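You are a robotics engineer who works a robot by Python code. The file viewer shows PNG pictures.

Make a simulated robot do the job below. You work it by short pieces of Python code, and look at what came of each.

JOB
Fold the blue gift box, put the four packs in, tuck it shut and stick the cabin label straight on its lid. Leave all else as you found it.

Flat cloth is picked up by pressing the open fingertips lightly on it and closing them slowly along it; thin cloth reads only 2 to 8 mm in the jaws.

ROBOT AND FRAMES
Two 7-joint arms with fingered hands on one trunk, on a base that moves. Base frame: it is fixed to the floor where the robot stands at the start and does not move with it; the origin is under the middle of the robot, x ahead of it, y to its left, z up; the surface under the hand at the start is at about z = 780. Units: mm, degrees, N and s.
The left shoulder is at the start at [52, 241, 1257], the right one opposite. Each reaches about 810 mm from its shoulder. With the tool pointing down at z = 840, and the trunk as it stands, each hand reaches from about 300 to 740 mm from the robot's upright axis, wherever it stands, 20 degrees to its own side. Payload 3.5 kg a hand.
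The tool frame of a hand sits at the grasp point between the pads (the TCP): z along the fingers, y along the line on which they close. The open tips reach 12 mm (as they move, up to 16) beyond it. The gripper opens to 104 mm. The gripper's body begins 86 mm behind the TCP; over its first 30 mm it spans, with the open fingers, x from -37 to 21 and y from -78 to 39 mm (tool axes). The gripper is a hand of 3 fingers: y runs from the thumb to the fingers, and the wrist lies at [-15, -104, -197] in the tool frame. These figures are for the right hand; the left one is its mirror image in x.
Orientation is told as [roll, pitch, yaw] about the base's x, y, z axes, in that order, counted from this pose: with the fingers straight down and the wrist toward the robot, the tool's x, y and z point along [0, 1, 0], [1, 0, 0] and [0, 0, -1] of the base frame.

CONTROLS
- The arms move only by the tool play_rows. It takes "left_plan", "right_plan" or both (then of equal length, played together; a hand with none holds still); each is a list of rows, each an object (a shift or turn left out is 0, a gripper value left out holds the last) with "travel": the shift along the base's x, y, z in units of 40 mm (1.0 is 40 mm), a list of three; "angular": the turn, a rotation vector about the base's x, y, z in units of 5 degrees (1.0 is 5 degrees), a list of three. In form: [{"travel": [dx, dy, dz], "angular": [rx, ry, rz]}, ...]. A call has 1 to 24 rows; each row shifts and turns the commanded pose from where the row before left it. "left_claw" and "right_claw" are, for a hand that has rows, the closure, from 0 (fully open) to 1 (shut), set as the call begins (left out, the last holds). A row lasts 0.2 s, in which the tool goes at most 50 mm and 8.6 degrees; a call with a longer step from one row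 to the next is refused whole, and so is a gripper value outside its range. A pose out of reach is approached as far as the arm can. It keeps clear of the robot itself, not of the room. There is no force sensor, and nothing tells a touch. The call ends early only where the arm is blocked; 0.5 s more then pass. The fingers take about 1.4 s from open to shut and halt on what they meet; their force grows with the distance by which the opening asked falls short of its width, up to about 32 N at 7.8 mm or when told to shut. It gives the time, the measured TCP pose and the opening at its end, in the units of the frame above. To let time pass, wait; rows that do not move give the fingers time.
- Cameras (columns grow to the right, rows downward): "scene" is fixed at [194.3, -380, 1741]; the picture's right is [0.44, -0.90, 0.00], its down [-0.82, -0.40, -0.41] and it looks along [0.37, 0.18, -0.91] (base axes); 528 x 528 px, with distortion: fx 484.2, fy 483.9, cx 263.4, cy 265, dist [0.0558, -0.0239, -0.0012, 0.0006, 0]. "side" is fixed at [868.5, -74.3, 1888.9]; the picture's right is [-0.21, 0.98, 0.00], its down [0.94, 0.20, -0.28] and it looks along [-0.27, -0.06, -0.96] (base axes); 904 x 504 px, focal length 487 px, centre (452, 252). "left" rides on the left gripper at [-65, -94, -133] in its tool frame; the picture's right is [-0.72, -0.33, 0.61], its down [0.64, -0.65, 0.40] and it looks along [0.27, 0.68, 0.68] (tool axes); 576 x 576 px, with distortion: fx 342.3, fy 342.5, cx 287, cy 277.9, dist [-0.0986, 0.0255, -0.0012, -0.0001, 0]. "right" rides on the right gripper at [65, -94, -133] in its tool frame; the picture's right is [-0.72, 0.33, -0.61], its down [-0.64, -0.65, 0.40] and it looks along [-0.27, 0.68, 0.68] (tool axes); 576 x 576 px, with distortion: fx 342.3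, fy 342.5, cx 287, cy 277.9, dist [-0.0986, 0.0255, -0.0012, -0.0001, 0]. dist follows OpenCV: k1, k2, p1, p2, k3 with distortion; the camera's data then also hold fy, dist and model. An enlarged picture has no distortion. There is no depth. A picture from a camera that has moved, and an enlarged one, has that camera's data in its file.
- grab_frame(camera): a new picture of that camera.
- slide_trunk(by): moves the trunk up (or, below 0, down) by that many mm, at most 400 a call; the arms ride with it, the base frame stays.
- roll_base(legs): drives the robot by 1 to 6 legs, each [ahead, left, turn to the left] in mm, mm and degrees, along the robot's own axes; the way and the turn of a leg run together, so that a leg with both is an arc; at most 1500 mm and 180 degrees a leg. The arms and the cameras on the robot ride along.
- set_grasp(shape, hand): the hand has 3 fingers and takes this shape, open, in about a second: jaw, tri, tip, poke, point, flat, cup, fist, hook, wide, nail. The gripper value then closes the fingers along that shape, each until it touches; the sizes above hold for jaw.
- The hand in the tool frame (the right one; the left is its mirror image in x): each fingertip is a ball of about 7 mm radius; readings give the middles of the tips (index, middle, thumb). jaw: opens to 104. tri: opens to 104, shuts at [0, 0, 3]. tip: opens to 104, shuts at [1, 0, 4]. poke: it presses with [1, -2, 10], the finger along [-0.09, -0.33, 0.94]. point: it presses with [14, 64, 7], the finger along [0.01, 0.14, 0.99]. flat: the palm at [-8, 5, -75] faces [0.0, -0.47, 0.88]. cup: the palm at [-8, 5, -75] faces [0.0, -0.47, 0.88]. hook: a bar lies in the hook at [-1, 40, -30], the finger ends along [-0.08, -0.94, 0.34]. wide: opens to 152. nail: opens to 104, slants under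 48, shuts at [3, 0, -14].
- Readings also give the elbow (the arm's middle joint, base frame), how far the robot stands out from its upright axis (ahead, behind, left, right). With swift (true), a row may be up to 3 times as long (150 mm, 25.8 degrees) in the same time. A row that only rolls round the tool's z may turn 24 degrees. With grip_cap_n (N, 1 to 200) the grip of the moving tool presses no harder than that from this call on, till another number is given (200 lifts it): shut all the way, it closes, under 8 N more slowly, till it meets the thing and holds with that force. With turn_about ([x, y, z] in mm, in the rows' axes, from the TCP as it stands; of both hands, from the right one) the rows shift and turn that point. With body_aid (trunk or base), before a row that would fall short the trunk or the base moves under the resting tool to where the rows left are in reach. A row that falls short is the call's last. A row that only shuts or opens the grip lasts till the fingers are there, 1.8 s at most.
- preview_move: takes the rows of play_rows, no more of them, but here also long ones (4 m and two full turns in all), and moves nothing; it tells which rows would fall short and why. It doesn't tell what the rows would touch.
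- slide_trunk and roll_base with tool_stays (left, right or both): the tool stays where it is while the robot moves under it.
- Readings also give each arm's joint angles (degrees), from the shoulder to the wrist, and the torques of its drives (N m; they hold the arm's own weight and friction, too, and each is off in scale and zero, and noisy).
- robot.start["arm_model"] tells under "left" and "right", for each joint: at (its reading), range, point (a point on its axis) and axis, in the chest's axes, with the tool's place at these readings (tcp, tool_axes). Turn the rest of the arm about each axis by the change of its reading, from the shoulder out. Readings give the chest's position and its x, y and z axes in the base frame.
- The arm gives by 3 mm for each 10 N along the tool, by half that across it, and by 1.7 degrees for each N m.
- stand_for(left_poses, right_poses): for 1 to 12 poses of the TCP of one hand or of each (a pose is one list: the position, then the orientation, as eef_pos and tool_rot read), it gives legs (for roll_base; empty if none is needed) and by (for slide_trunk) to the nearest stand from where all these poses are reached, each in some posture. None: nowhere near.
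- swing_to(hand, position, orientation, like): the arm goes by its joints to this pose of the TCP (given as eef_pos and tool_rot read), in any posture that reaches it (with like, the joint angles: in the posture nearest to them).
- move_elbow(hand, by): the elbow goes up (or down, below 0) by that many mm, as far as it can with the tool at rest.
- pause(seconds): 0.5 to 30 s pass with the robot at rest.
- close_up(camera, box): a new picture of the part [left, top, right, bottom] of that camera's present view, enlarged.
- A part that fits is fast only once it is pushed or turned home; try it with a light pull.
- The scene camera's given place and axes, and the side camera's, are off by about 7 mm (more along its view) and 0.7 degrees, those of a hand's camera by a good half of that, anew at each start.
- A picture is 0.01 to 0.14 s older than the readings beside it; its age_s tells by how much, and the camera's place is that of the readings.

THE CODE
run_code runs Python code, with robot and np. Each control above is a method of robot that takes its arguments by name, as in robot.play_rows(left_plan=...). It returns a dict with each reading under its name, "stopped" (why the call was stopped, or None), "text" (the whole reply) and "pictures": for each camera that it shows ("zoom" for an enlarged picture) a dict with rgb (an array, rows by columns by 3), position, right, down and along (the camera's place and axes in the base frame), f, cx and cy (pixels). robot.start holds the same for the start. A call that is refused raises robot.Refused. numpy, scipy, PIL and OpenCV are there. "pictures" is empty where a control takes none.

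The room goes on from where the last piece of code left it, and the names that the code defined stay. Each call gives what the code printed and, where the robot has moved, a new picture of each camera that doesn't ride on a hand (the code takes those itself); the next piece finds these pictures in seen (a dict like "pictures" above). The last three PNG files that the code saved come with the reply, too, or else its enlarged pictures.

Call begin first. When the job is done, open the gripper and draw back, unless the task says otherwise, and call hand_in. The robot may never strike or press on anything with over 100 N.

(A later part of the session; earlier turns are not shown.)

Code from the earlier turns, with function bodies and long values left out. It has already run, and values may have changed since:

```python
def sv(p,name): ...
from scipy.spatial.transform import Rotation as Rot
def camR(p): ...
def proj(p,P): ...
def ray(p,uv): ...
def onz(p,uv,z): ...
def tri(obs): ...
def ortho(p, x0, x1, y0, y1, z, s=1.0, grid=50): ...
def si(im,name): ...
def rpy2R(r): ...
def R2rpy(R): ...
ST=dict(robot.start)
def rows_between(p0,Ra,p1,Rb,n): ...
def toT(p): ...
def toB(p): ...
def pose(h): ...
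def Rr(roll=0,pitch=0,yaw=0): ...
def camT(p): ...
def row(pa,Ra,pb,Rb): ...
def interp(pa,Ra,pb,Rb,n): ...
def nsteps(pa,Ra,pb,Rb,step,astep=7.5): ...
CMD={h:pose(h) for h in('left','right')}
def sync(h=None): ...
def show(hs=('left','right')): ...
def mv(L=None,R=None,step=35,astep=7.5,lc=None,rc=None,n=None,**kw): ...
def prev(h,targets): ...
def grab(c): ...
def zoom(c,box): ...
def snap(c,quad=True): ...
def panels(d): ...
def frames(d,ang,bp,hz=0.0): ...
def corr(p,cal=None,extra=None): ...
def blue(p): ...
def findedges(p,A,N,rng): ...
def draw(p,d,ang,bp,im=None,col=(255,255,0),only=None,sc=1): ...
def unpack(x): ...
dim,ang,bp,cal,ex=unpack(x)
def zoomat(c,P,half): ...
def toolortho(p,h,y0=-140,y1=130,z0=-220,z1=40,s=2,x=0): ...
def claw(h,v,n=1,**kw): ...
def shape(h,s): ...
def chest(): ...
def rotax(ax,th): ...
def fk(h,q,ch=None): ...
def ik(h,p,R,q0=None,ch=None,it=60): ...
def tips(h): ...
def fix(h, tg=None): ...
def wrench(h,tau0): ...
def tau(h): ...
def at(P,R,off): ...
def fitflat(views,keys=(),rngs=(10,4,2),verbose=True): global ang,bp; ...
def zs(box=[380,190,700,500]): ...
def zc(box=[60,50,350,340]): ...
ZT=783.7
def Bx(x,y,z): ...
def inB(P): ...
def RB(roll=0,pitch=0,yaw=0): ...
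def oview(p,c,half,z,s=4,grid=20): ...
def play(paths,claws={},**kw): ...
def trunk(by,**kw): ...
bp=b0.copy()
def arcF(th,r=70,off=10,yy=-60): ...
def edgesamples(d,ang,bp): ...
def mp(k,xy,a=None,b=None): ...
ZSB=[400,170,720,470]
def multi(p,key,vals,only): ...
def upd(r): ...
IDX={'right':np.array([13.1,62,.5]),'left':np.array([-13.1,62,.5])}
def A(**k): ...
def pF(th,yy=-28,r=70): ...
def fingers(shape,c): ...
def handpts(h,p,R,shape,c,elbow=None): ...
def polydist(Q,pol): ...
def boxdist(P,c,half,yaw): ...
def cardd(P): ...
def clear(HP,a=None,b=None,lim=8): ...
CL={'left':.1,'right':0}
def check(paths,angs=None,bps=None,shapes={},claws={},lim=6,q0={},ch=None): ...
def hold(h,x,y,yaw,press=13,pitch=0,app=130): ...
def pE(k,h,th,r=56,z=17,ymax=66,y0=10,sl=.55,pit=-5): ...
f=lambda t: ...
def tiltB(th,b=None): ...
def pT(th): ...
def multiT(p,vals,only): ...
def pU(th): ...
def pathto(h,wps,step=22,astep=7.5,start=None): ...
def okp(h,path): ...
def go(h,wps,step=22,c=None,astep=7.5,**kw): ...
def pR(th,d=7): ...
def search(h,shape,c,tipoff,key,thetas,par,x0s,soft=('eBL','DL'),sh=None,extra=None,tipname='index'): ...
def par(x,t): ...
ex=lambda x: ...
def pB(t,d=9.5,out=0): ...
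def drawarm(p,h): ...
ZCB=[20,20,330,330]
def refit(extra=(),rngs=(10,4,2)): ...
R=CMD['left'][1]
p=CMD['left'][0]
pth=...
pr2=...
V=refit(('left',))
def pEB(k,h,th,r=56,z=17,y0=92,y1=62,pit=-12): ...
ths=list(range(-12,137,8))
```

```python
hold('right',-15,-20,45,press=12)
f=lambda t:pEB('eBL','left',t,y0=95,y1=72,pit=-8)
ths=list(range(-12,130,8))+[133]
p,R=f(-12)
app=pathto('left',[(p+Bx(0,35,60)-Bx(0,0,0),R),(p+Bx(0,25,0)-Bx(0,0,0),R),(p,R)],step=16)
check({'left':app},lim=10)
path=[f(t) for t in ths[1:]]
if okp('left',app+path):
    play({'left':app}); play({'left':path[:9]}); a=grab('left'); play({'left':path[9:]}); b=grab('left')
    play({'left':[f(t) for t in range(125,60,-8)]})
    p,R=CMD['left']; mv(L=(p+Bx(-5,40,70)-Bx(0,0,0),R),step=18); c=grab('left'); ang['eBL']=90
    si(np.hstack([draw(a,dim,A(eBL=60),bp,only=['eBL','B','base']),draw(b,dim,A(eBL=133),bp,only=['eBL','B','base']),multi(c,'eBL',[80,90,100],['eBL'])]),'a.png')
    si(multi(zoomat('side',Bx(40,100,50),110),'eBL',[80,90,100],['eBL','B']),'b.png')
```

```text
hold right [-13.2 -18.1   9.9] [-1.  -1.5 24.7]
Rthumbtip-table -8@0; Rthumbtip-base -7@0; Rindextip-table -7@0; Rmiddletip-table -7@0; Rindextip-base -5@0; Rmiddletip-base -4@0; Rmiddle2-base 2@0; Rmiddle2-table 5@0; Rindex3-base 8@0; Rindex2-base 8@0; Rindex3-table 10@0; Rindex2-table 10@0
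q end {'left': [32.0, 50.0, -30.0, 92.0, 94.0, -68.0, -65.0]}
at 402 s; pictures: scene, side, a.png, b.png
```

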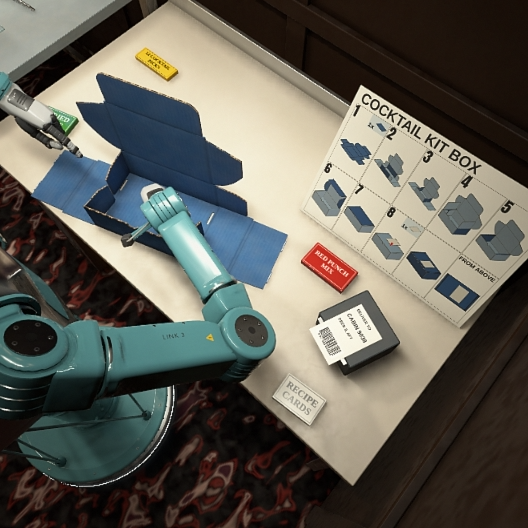

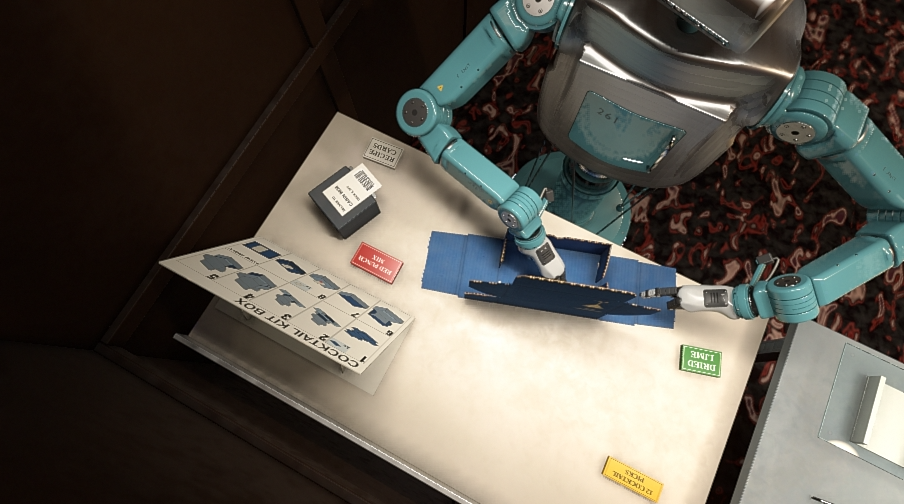

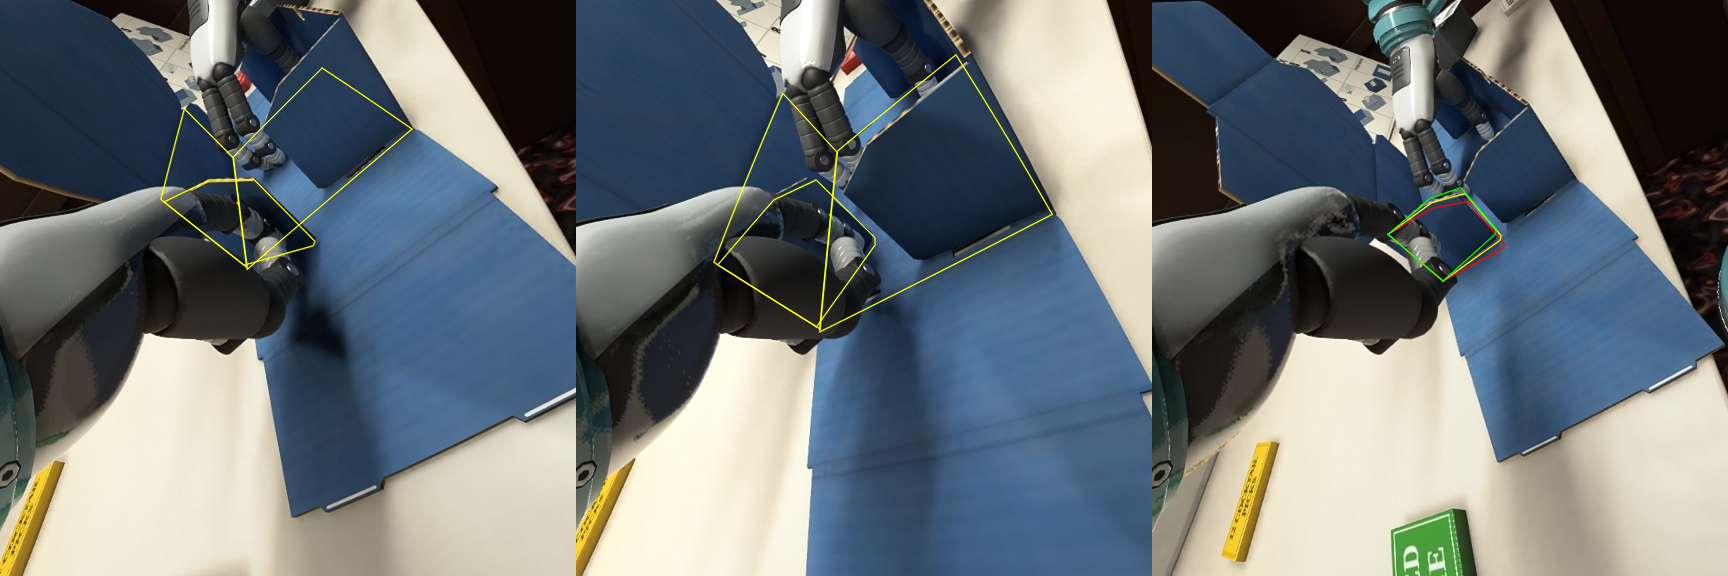

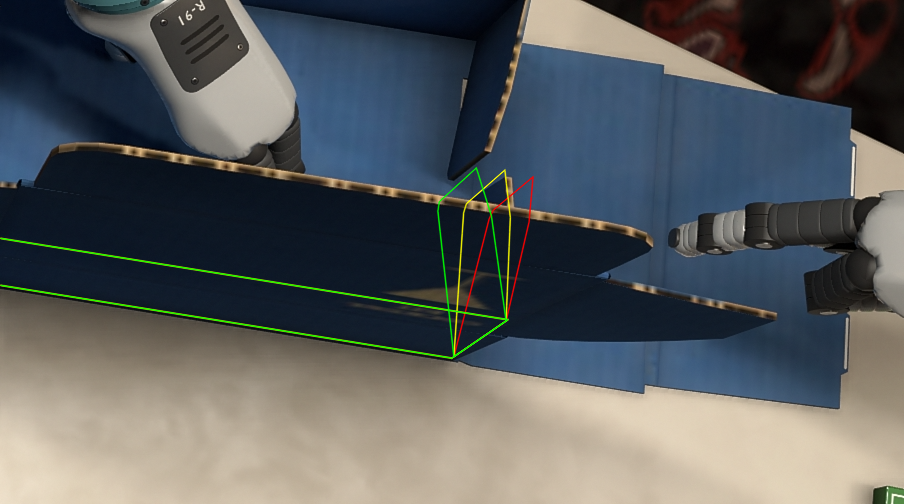

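```python
ang['B']=91; ang['eBL']=90
mv(R=(Bx(-15,-20,25),None),step=6)
go('right',[(Bx(-20,-30,130),None),(Bx(-40,-190,150),RB(0,0,40))],step=20)
r=upd(robot.roll_base(legs=[[-75,0,0]])); sync()
go('left',[(Bx(-60,170,150),RB(0,0,-55))],step=20)
shape('left','jaw'); claw('left',.5); CL['left']=.5
V=refit(('right',)); show()
Rq=RB(0,0,0)
pth=pathto('left',[(Bx(-90,60,140),RB(0,0,-20)),(Bx(-80,38,115),Rq),(Bx(-79.5,38,62),Rq)],step=18)
check({'left':pth},lim=12); print(okp('left',pth))
```

```text
bp [532.3   7.2 783.7  18. ] {} n 155 med 0.3
left p [423.3 150.4 933.3] rpy [  0.3  -0.3 -37.1] err [ 0.6  0.2 -0.4] open 51.4 q [39.7, 45.1, -32.1, 143.2, 50.3, -91.2, 28.0] el [246. 446. 983.]
right p [ 479.8 -189.3  932.1] rpy [ 0.2 -0.1 57.8] err [ 0.   0.  -0.3] open 77.6 q [70.3, 63.4, -63.6, 122.4, 81.2, -59.7, -2.6] el [ 258. -499. 1102.]

q end {'left': [96.0, 7.0, -112.0, 116.0, 49.0, -97.0, 133.0]}
True
at 413 s; pictures: scene, side, 596_zoom.png, 597_zoom.png
```

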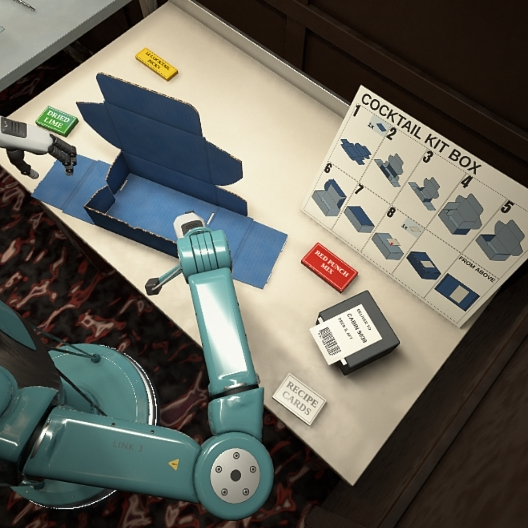

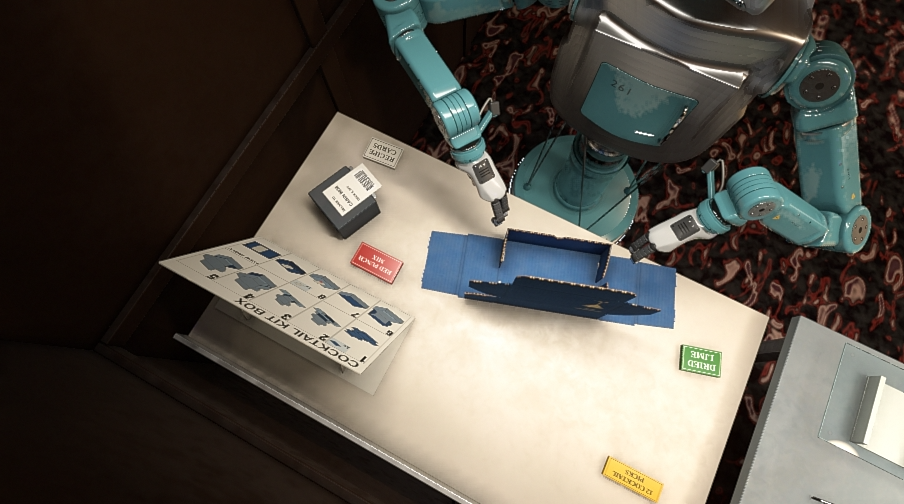

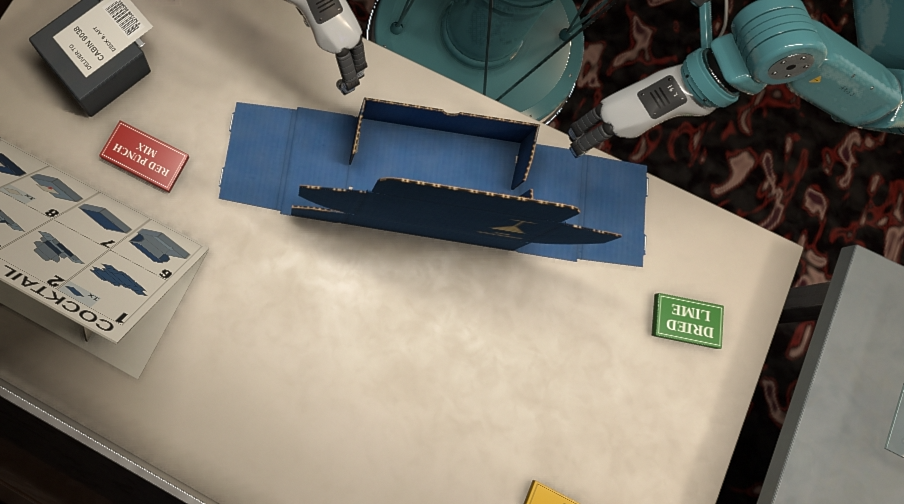

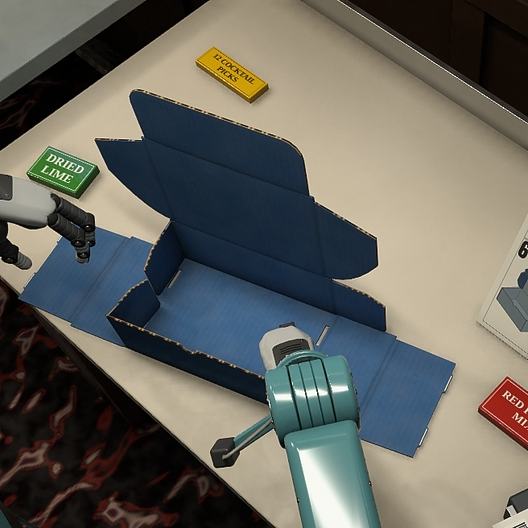

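```python
play({'left':pth}); claw('left',1,grip_cap_n=15); print(ST['left_opening'],ST['left_fingertips'])
def Tb(b): return Rot.from_euler('z',b[3],degrees=True).as_matrix(),np.array([b[0],b[1],ZT])
def carry(h,bt,n=16,dz=0):
    Rz,t=Tb(bp); p,R=CMD[h]; pl=Rz.T@(p-t); Rl=Rz.T@R; out=[]
    for i in range(1,n+1):
        b=bp+(np.array(bt)-bp)*i/n; Rz,t=Tb(b); out.append((Rz@pl+t+[0,0,dz*min(1,i/3)],Rz@Rl))
    return out
bt=[558,0,ZT,-12]; pth=carry('left',bt,20,3)
if okp('left',pth):
    play({'left':pth}); bp[:]=bt
    V=[zs(ZSB),zc(ZCB)]; fitflat(V,[],rngs=(25,12,5,2)); si(draw(V[0],dim,ang,bp),'a.png'); si(draw(V[1],dim,ang,bp),'b.png')
```

```text
0.0 [[-6.6, 3.7, 3.5], [11.0, 4.3, 4.0], [-0.7, -9.8, 2.2]]
bp [556.5  13.  783.7  -4.1] {} n 72 med 0.2
at 423 s; pictures: scene, side, a.png, b.png
```

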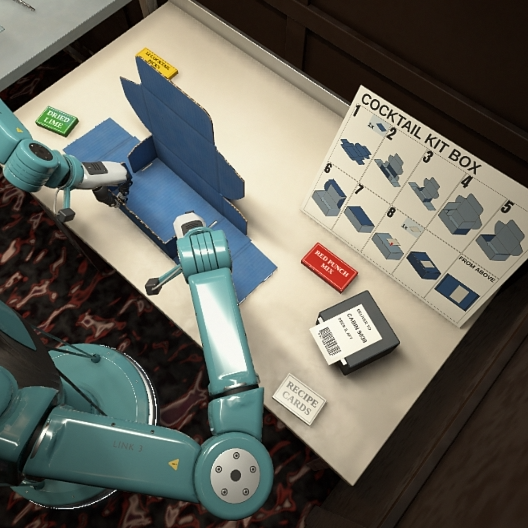

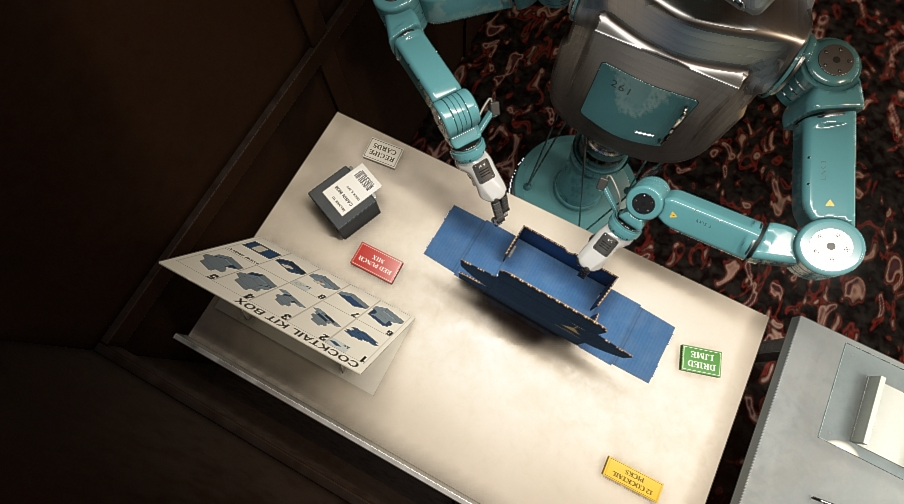

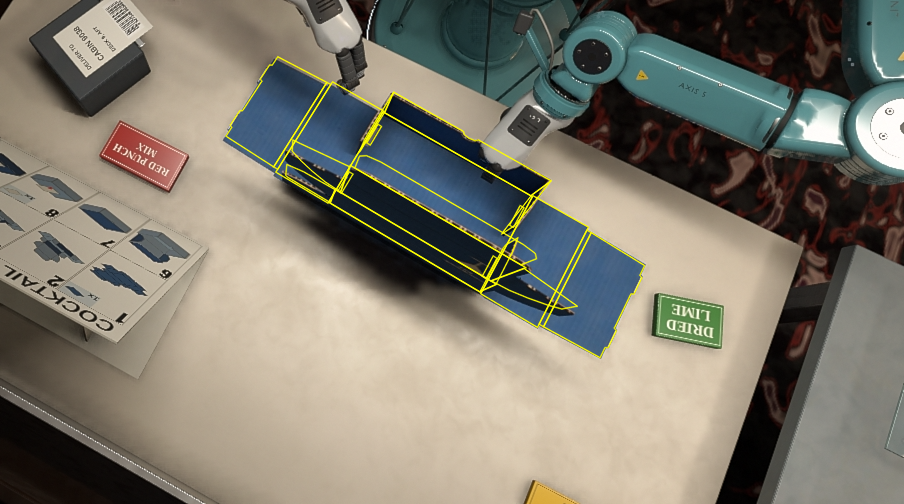

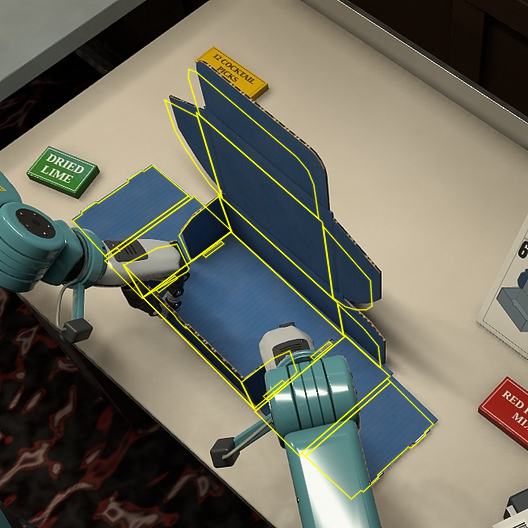

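```python
bt=[548,0,ZT,-12]; pth=carry('left',bt,8,0)
if okp('left',pth):
    play({'left':pth}); p,R=CMD['left']; mv(L=(p-[0,0,3],R)); claw('left',.55,grip_cap_n=200); bp[:]=bt
    mv(L=(p+[0,0,60],R),step=15)
    V=[zs(ZSB),zc(ZCB)]; fitflat(V,[],rngs=(15,8,4,2)); si(draw(V[0],dim,ang,bp),'a.png'); si(draw(V[1],dim,ang,bp),'b.png'); show()
```

```text
bp [551.3  -4.6 783.7 -13.6] {} n 83 med 0.24
left p [485.9  49.3 907.9] rpy [  0.   -0.2 -19.9] err [-0.1 -0.4 -0.8] open 46.8 q [100.3, 31.2, -103.7, 124.8, 45.5, -71.5, 84.2] el [ 384.  373. 1162.]
right p [ 479.7 -189.2  932.3] rpy [ 0.1 -0.2 57.8] err [-0.1  0.1 -0.1] open 77.6 q [70.3, 63.4, -63.5, 122.5, 81.3, -59.7, -2.6] el [ 258. -499. 1102.]
at 428 s; pictures: scene, side, a.png, b.png
```

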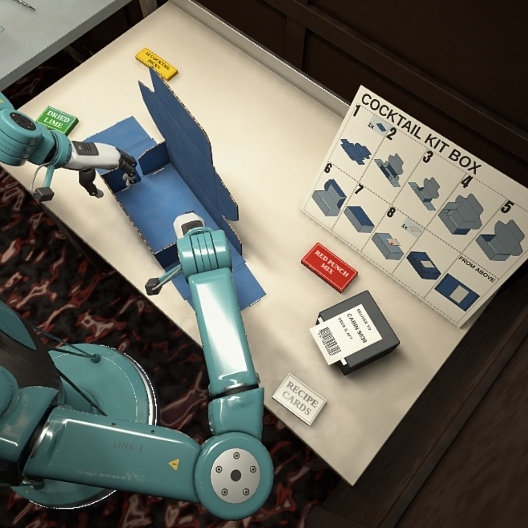

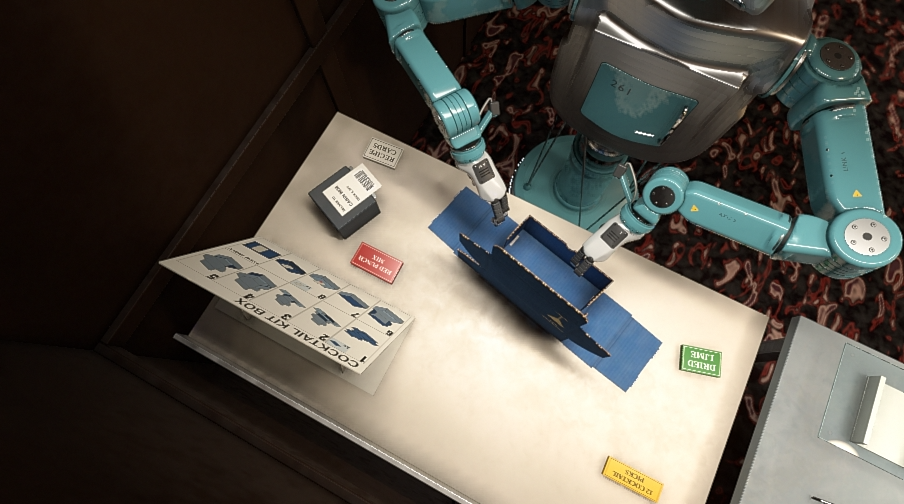

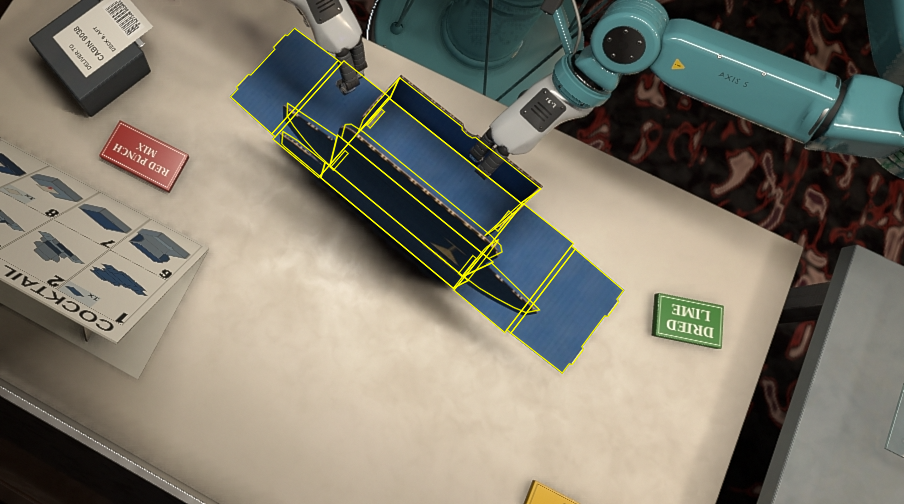

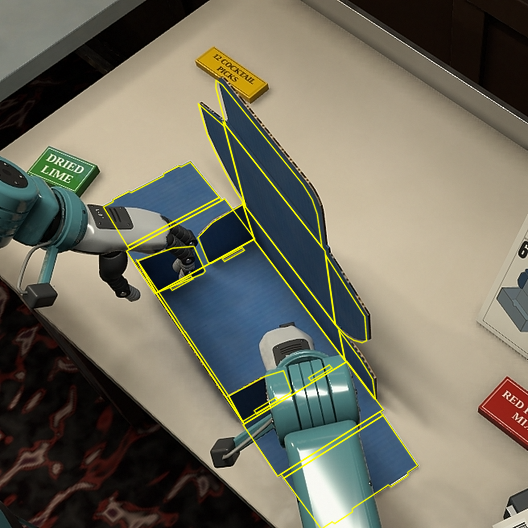

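```python
shape('right','point'); claw('right',0); CL['right']=0
claw('left',.25); CL['left']=.25
LHp=[(Bx(-15,20,z),RB(0,0,-40)) for z in(130,90,50,12)]
check({'left':LHp},lim=12); print(okp('left',pathto('left',LHp)))
f=lambda t:pEB('eBR','right',t,y0=95,y1=72,pit=-8)
ths=list(range(-12,130,8))+[135]
p,R=f(-12)
app=pathto('right',[(p+Bx(-30,-55,110)-Bx(0,0,0),RB(0,-8,85)),(p+Bx(0,-35,60)-Bx(0,0,0),R),(p+Bx(0,-25,0)-Bx(0,0,0),R),(p,R)],step=16)
path=[f(t) for t in ths[1:]]
check({'right':app+path,'left':[LHp[-1]]},[A()]*len(app)+[A(eBR=max(0,t)) for t in ths[1:]],lim=12); print(okp('right',app+path))
```

```text
Lmiddletip-base 1@3; Lindextip-base 2@3; Lthumbtip-base 2@3; Lmiddletip-table 3@3; Lindextip-table 4@3; Lthumbtip-table 5@3
q end {'left': [76.0, 27.0, -92.0, 94.0, 55.0, -44.0, 22.0]}
True
Rindextip-eBR -0@30; Lmiddletip-base 1@0; Rindex3-eBR 1@21; Rindex2-eBR 1@21; Lindextip-base 2@0; Lthumbtip-base 2@0; Lmiddletip-table 3@0; Rindex1-eBR 3@21; Lindextip-table 4@0; Lthumbtip-table 5@0; Rthumbtip-eFR 8@36; Rindextip-SR 9@32; Rindextip-base 9@33; Rthumb3-eFR 11@37; Rindextip-table 11@33
q end {'right': [41.0, 42.0, -46.0, 99.0, 69.0, -51.0, -25.0], 'left': [88.0, 26.0, -108.0, 94.0, 57.0, -35.0, 32.0]}
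True
at 431 s; pictures: scene, side
```

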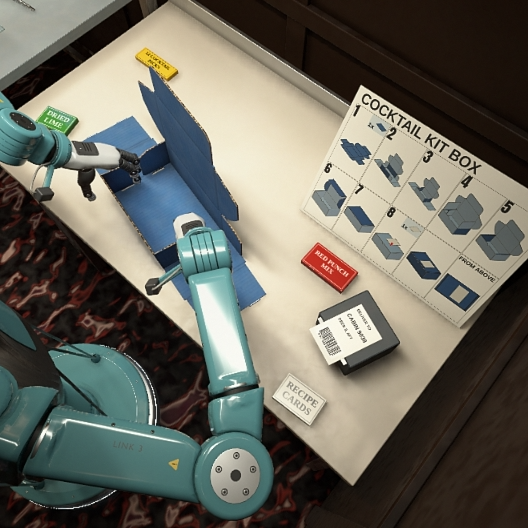

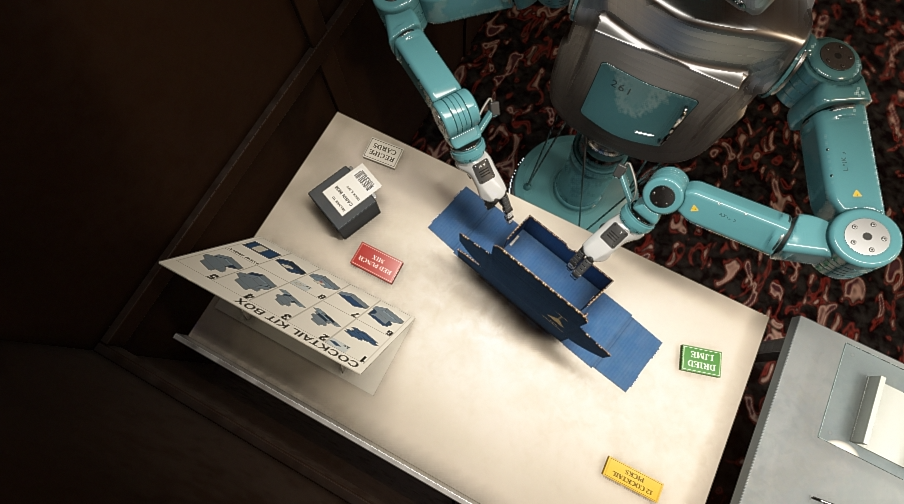

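```python
hold('left',-15,20,-40,press=12)
play({'right':app}); play({'right':path[:9]}); a=grab('right'); play({'right':path[9:]}); b=grab('right')
play({'right':[f(t) for t in range(127,60,-8)]})
p,R=CMD['right']; mv(R=(p+Bx(-5,-40,70)-Bx(0,0,0),R),step=18); c=grab('right'); ang['eBR']=90
si(np.hstack([draw(a,dim,A(eBR=60),bp,only=['eBR','B','base']),draw(b,dim,A(eBR=135),bp,only=['eBR','B','base']),multi(c,'eBR',[80,90,100],['eBR'])]),'a.png')
si(multi(zoomat('side',Bx(20,-100,50),110),'eBR',[80,90,100],['eBR','B','eFR']),'b.png')
```

```text
hold left [-13.7  20.8   9.7] [ 0.1  4.2 22.1]
at 449 s; pictures: scene, side, a.png, b.png
```

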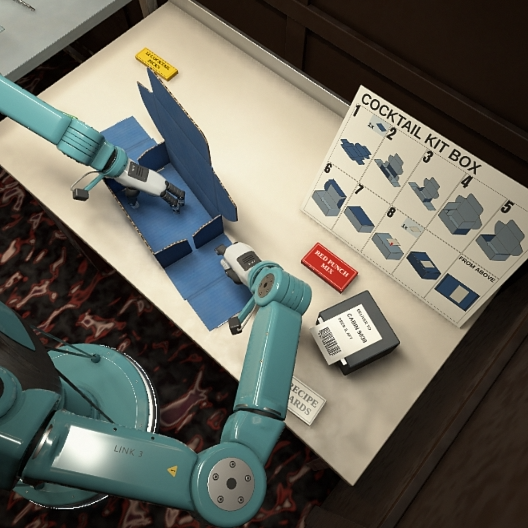

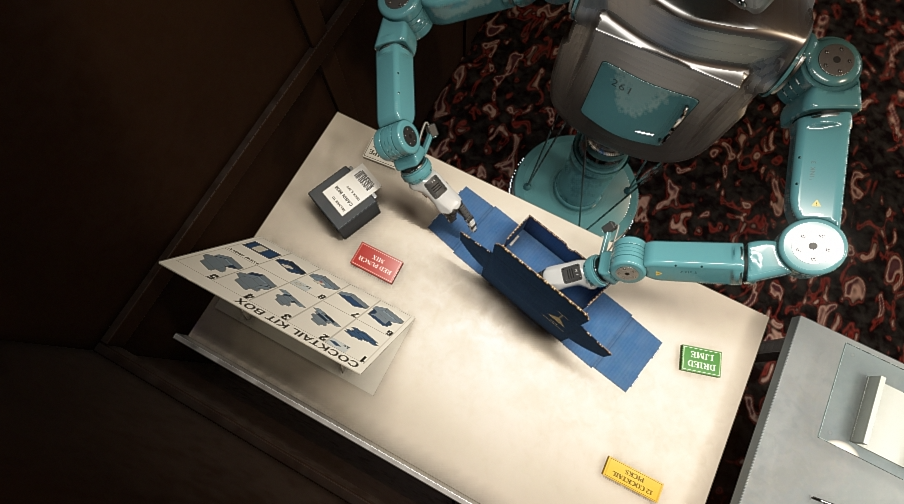

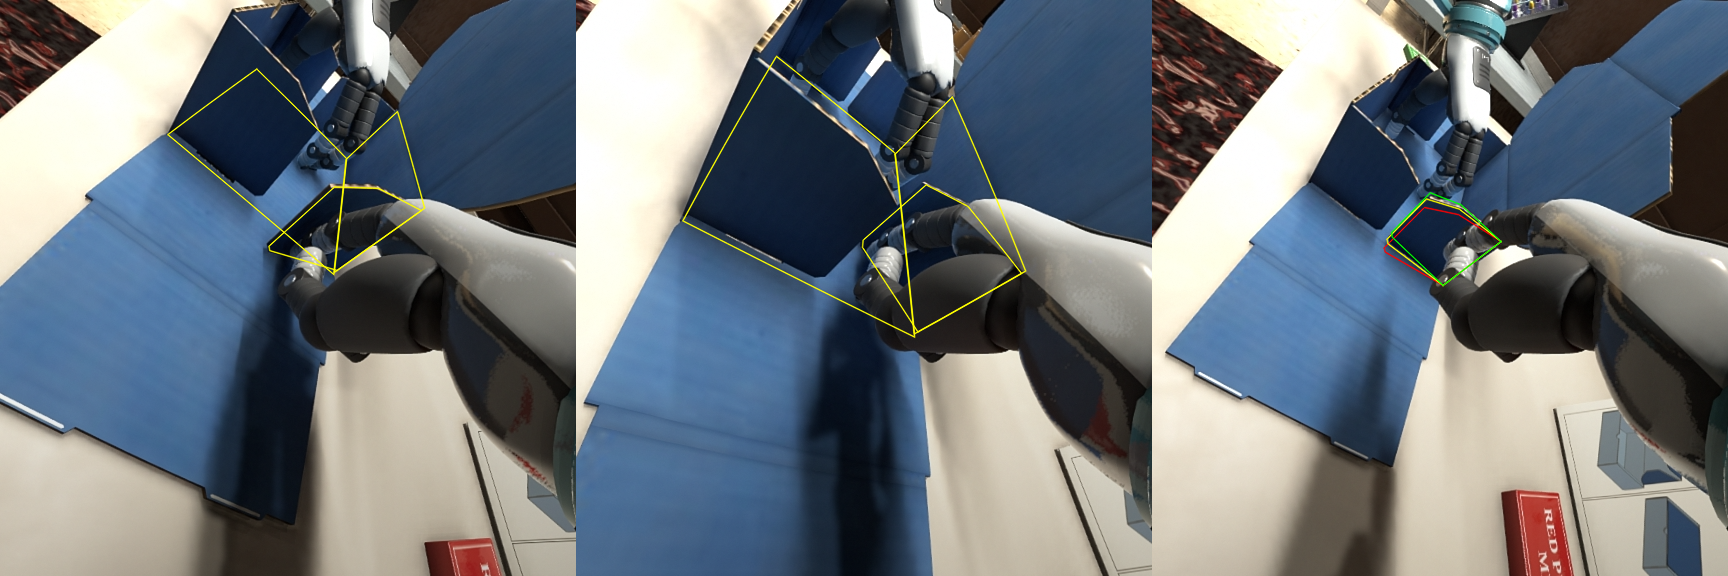

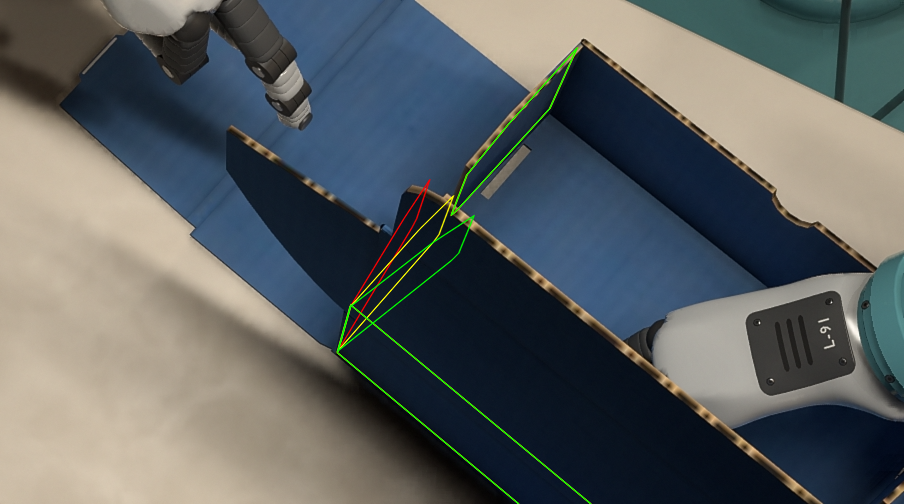

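```python
mv(L=(Bx(-15,20,25),None),step=6)
go('left',[(Bx(-25,20,125),None),(Bx(-79,-25,120),RB(0,0,0))],step=18,c=.5)
V=refit(('right',))
PIN=(Bx(-79.5,-30,60),RB(0,0,0))
def tiltpose(P,th):
    Rz,t=Tb(bp); M=Rz@Rot.from_euler('y',th,degrees=True).as_matrix()@Rz.T; h=Bx(76.4,0,-1)
    return (M@(P[0]-h)+h,M@P[1])
print(okp('left',pathto('left',[PIN]+[tiltpose(PIN,t) for t in(8,16)])))
def pS(s,h,th,r=66,x=-63,yaw=38):
    k='SL' if s>0 else 'SR'
    return at(mp(k,(x,s*(117.7+r),-9.5),A(**{k:th})),RB(0,-20+np.clip(th-30,0,60)*.15,-s*yaw),IDX[h])
s=-1; Rs=RB(0,-20,38)
u0=at(Bx(-105,s*215,60),Rs,IDX['right']); u1=at(Bx(-100,s*210,7),Rs,IDX['right']); u2=at(Bx(-65,s*183,7),Rs,IDX['right'])
app=pathto('right',[at(Bx(-70,s*230,110),RB(0,-12,55),IDX['right']),u0,u1,u2],step=14)
check({'right':app,'left':[tiltpose(PIN,16)]},[A()],[tiltB(16)],claws={'left':1},lim=8); print(okp('right',app))
ths=list(range(20,95,6))
check({'right':[pS(s,'right',t) for t in ths],'left':[PIN]},[A(SR=t) for t in ths],claws={'left':1},lim=8); print(okp('right',[pS(s,'right',t) for t in ths]))
```

```text
bp [551.4  -4.4 783.7 -13.7] {} n 101 med 0.28
True
Lmiddletip-F -1@0; Lindextip-F -1@0; Lindex3-F -1@0; Lindex2-F -1@0; Lthumbtip-F -1@0; Rindex2-SR 2@23; Rindextip-table 3@19; Lthumb3-F 4@0; Rmiddle1-IR 6@23; Lthumb2-F 6@0; Rindex1-SR 7@23; Rindex2-GR 7@23; Rindex3-SR 8@23
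IK bad {'right': [(11, 6, 1), (12, 17, 2), (13, 23, 3), (14, 24, 3), (15, 22, 3)]}
q end {'right': [19.0, 70.0, -68.0, 133.0, -30.0, -41.0, 84.0], 'left': [96.0, 13.0, -98.0, 101.0, 65.0, -77.0, 79.0]}
right hand would fall short: row 7, 8 (row 7: joint 4 at its end (1 is at the shoulder); short by 19.0 mm and 4.0 degrees; another posture of the arm reaches the last pose; with body_aid the robot looks for a place from which the rows are in reach)
False
Rindex3-GR -8@4; Rindex2-GR -8@4; Rindextip-SR -7@0; Rindex3-SR -7@4; Rindex2-SR -7@4; Rindex2-IR -5@6; Rmiddle1-IR -4@0; Rmiddle2-IR -4@0; Rindex3-IR -2@6; Lindextip-F -2@0; Lmiddletip-F -2@0; Lindex3-F -2@0; Lindex2-F -2@0; Lthumbtip-F -0@0; Rindextip-eFR -0@12; Rindex1-IR 2@7; Rindextip-GR 2@5; Lthumb3-F 4@0; Lthumb2-F 7@0; Rindex3-eFR 7@12; Rindex2-eFR 7@12
IK bad {'right': [(10, 3, 0), (11, 3, 0)]}
q end {'right': [17.0, 52.0, -45.0, 144.0, 10.0, -68.0, 45.0], 'left': [88.0, 16.0, -104.0, 116.0, 35.0, -81.0, 96.0]}
True
at 454 s; pictures: scene, side, 638_zoom.png, 639_zoom.png
```

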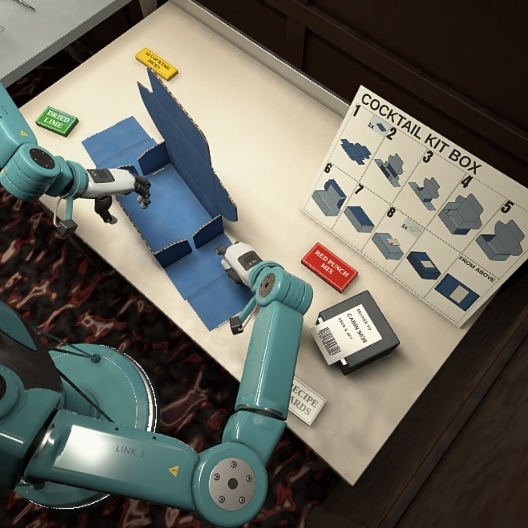

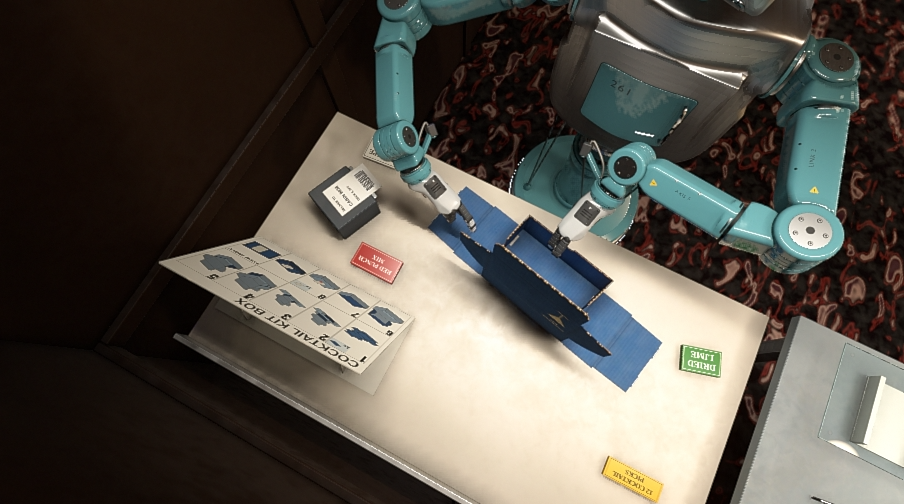

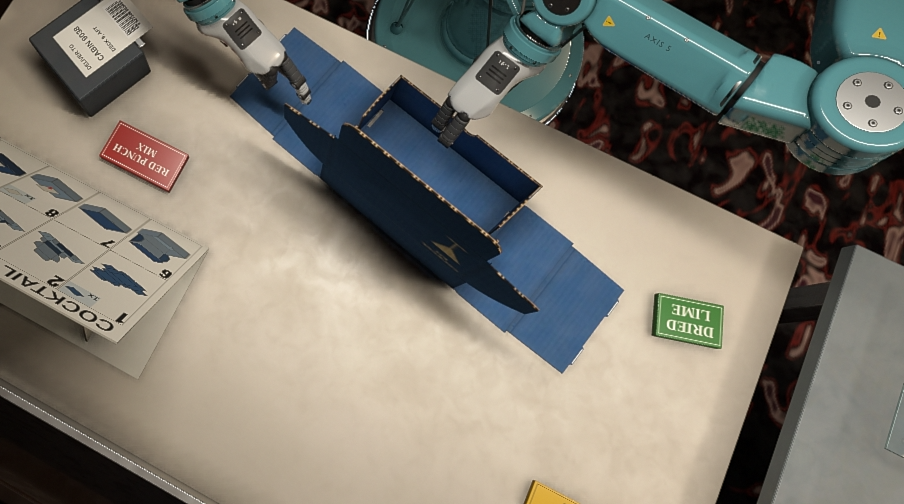

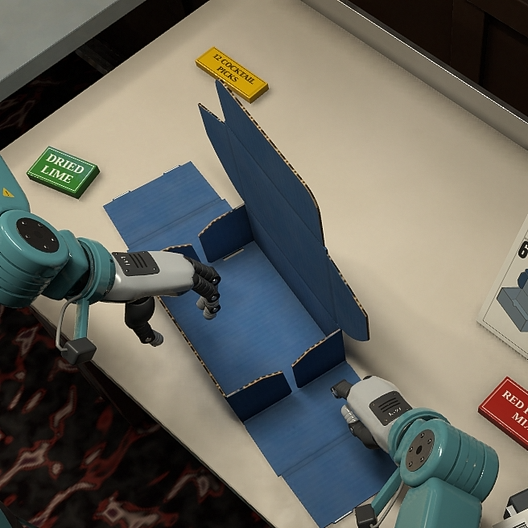

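```python
trunk(60)
app=pathto('right',[at(Bx(-70,s*230,110),RB(0,-12,55),IDX['right']),u0,u1,u2],step=14)
pl=pathto('left',[(Bx(-79.5,-30,115),PIN[1]),PIN],step=15)
ok=okp('right',app+[pS(s,'right',t) for t in ths]) and okp('left',pl+[tiltpose(PIN,t) for t in(8,16)]); print(ok)
if ok:
    play({'left':pl}); claw('left',1,grip_cap_n=20); CL['left']=1; print(ST['left_fingertips'])
    play({'left':[tiltpose(PIN,t) for t in range(2,19,2)]})
    play({'right':app[:-4]})
    a=grab('right'); b=zc(ZCB)
    si(draw(a,dim,ang,tiltB(17)),'a.png'); si(draw(b,dim,ang,tiltB(17)),'b.png')
```

```text
chest [ 7.500e+01 -1.000e+00  1.229e+03] None
True
[[-4.7, 3.7, 4.7], [11.8, 3.8, 4.2], [0.7, -10.3, 2.8]]
at 467 s; pictures: scene, side, a.png, b.png
```

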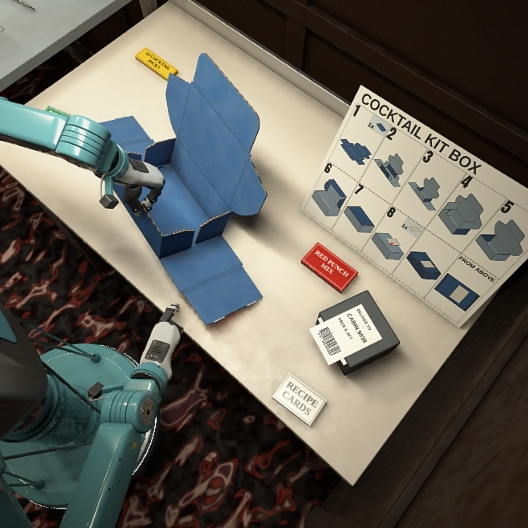

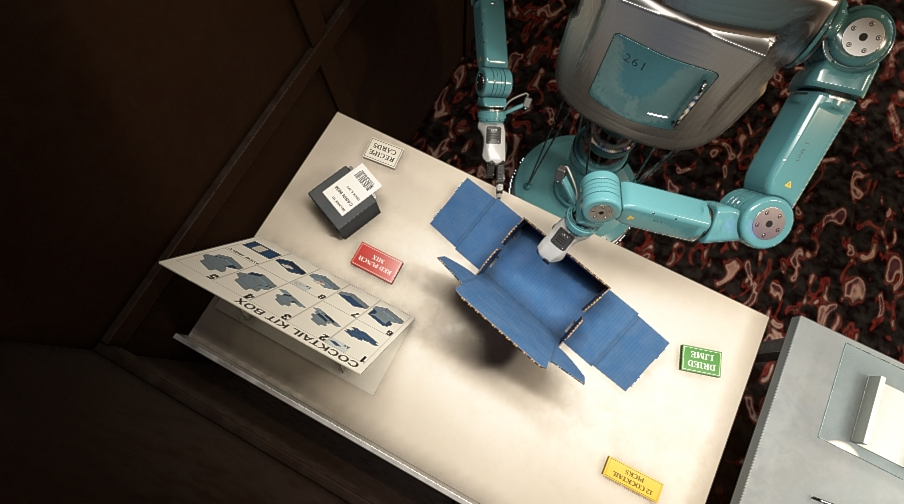

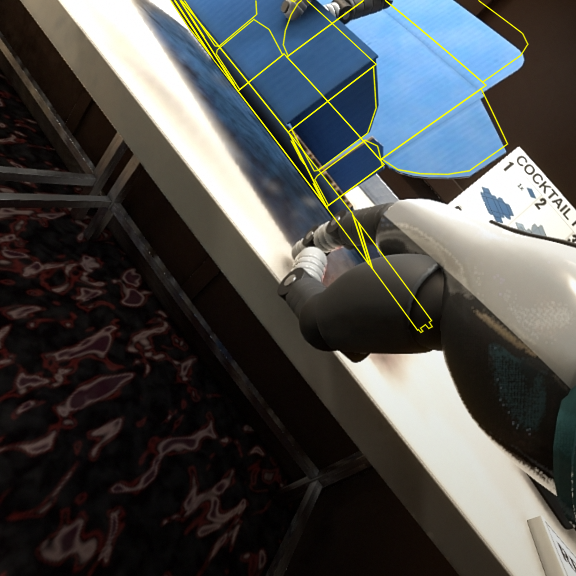

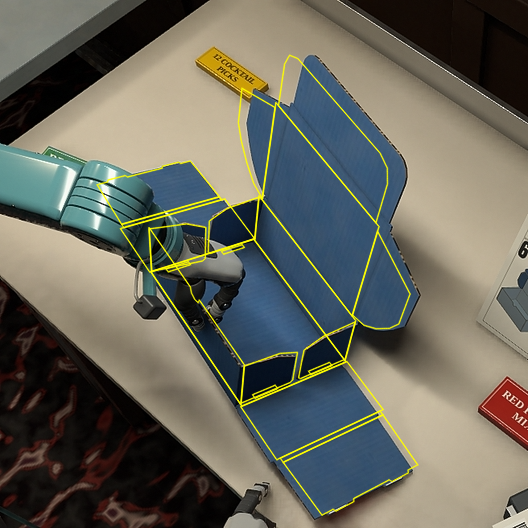

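```python
play({'right':app[-4:]})
play({'left':[tiltpose(PIN,t) for t in range(16,-1,-2)]})
tl=tau('left'); mv(L=(PIN[0]-[0,0,4],PIN[1]),step=2); print(wrench('left',tl),ST['left_fingertips'])
V=[zs(ZSB),zc(ZCB)]
SKIP={'F','eFL','eFR','B','lid','T','DL','DR','eBL','eBR','IR'}; fitflat(V,[],rngs=(10,4,2))
si(multi(V[1],'SR',[15,22,30],['SR','IR','base','F','IL']),'b.png'); si(multi(V[0],'SR',[15,22,30],['SR','IR','base','F','IL']),'a.png')
```

```text
[-0.39514156  0.17470872  2.24076129] [[-5.7, 2.8, 4.5], [11.1, 1.6, 2.6], [-0.8, -10.2, 3.4]]
bp [543.4   4.8 783.7  -6.8] {} n 50 med 0.36
at 471 s; pictures: scene, side, b.png, a.png
```

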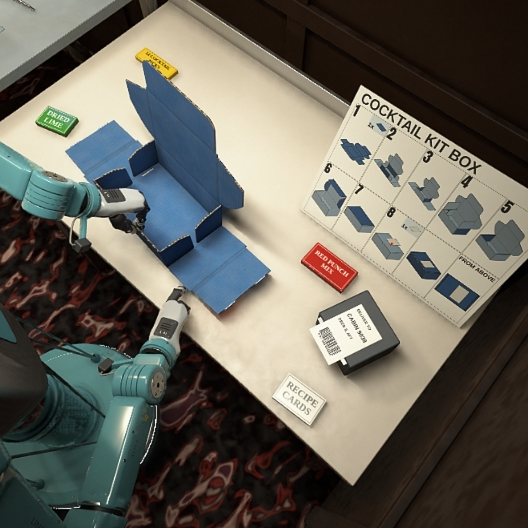

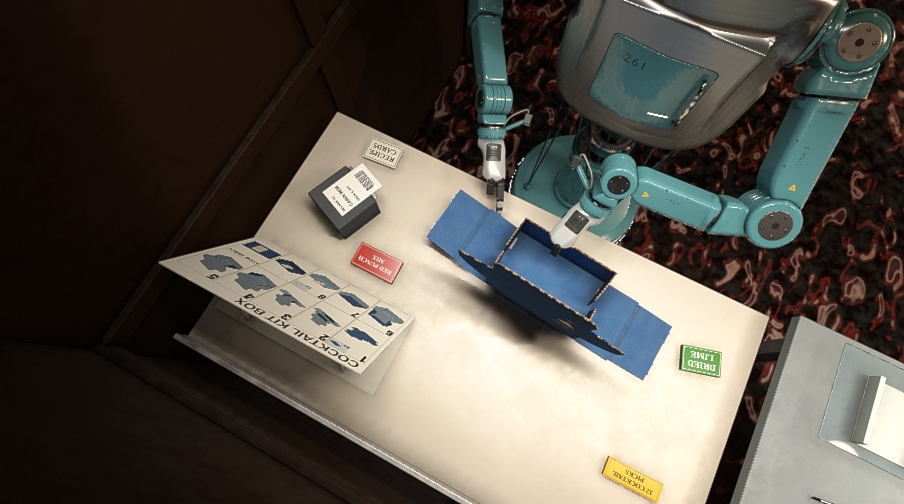

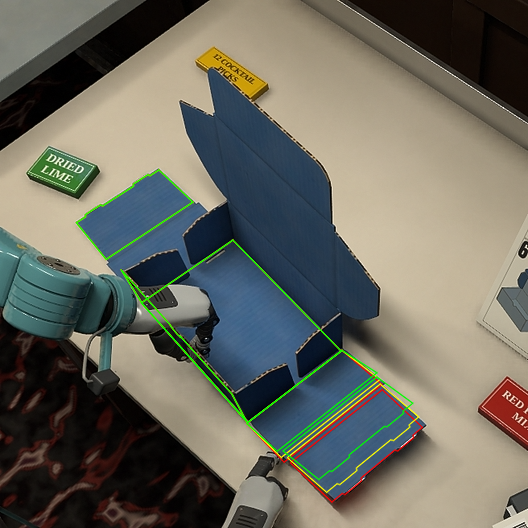

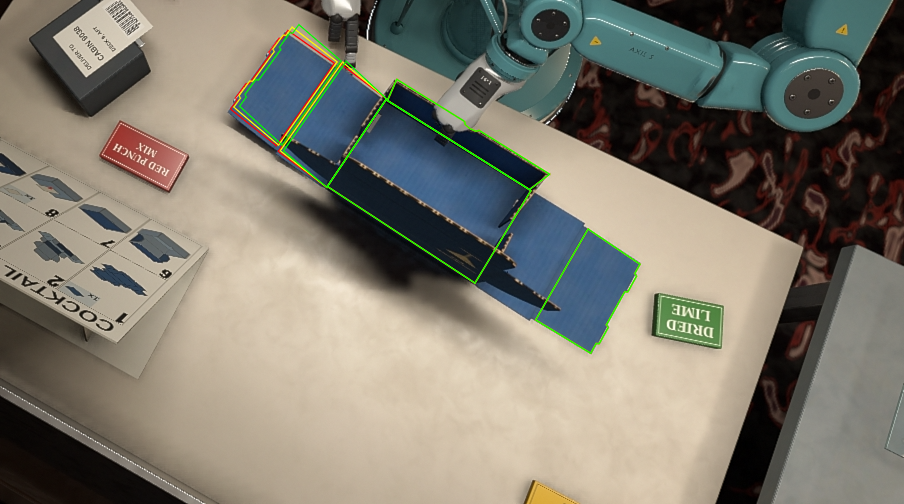

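```python
print(inB(tips('right')).round(1))
p,R=CMD['right']; mv(R=(p+Bx(6,0,0)-Bx(0,0,0),R),step=2)
mv(L=PIN); claw('left',.55,grip_cap_n=200); CL['left']=.55
go('left',[(PIN[0]+[0,0,62],None)],step=15)
V=[zs(ZSB),zc(ZCB)]; fitflat(V,[],rngs=(10,4,2)); print(inB(tips('right')).round(1))
si(multi(V[1],'SR',[8,15,22],['SR','IR','base','F','IL']),'b.png'); sv(zoomat('right',tips('right')[0],60),'a.png')
```

```text
[[ -79.3 -181.9    8.3]
 [-139.4 -244.9   39. ]
 [-113.  -198.5   23. ]]
bp [542.2  11.4 783.7  -6.3] {} n 46 med 0.61
[[ -72.  -188.1    9.6]
 [-133.9 -250.3   38.9]
 [-107.1 -204.    23.3]]
at 476 s; pictures: scene, side, b.png, a.png
```

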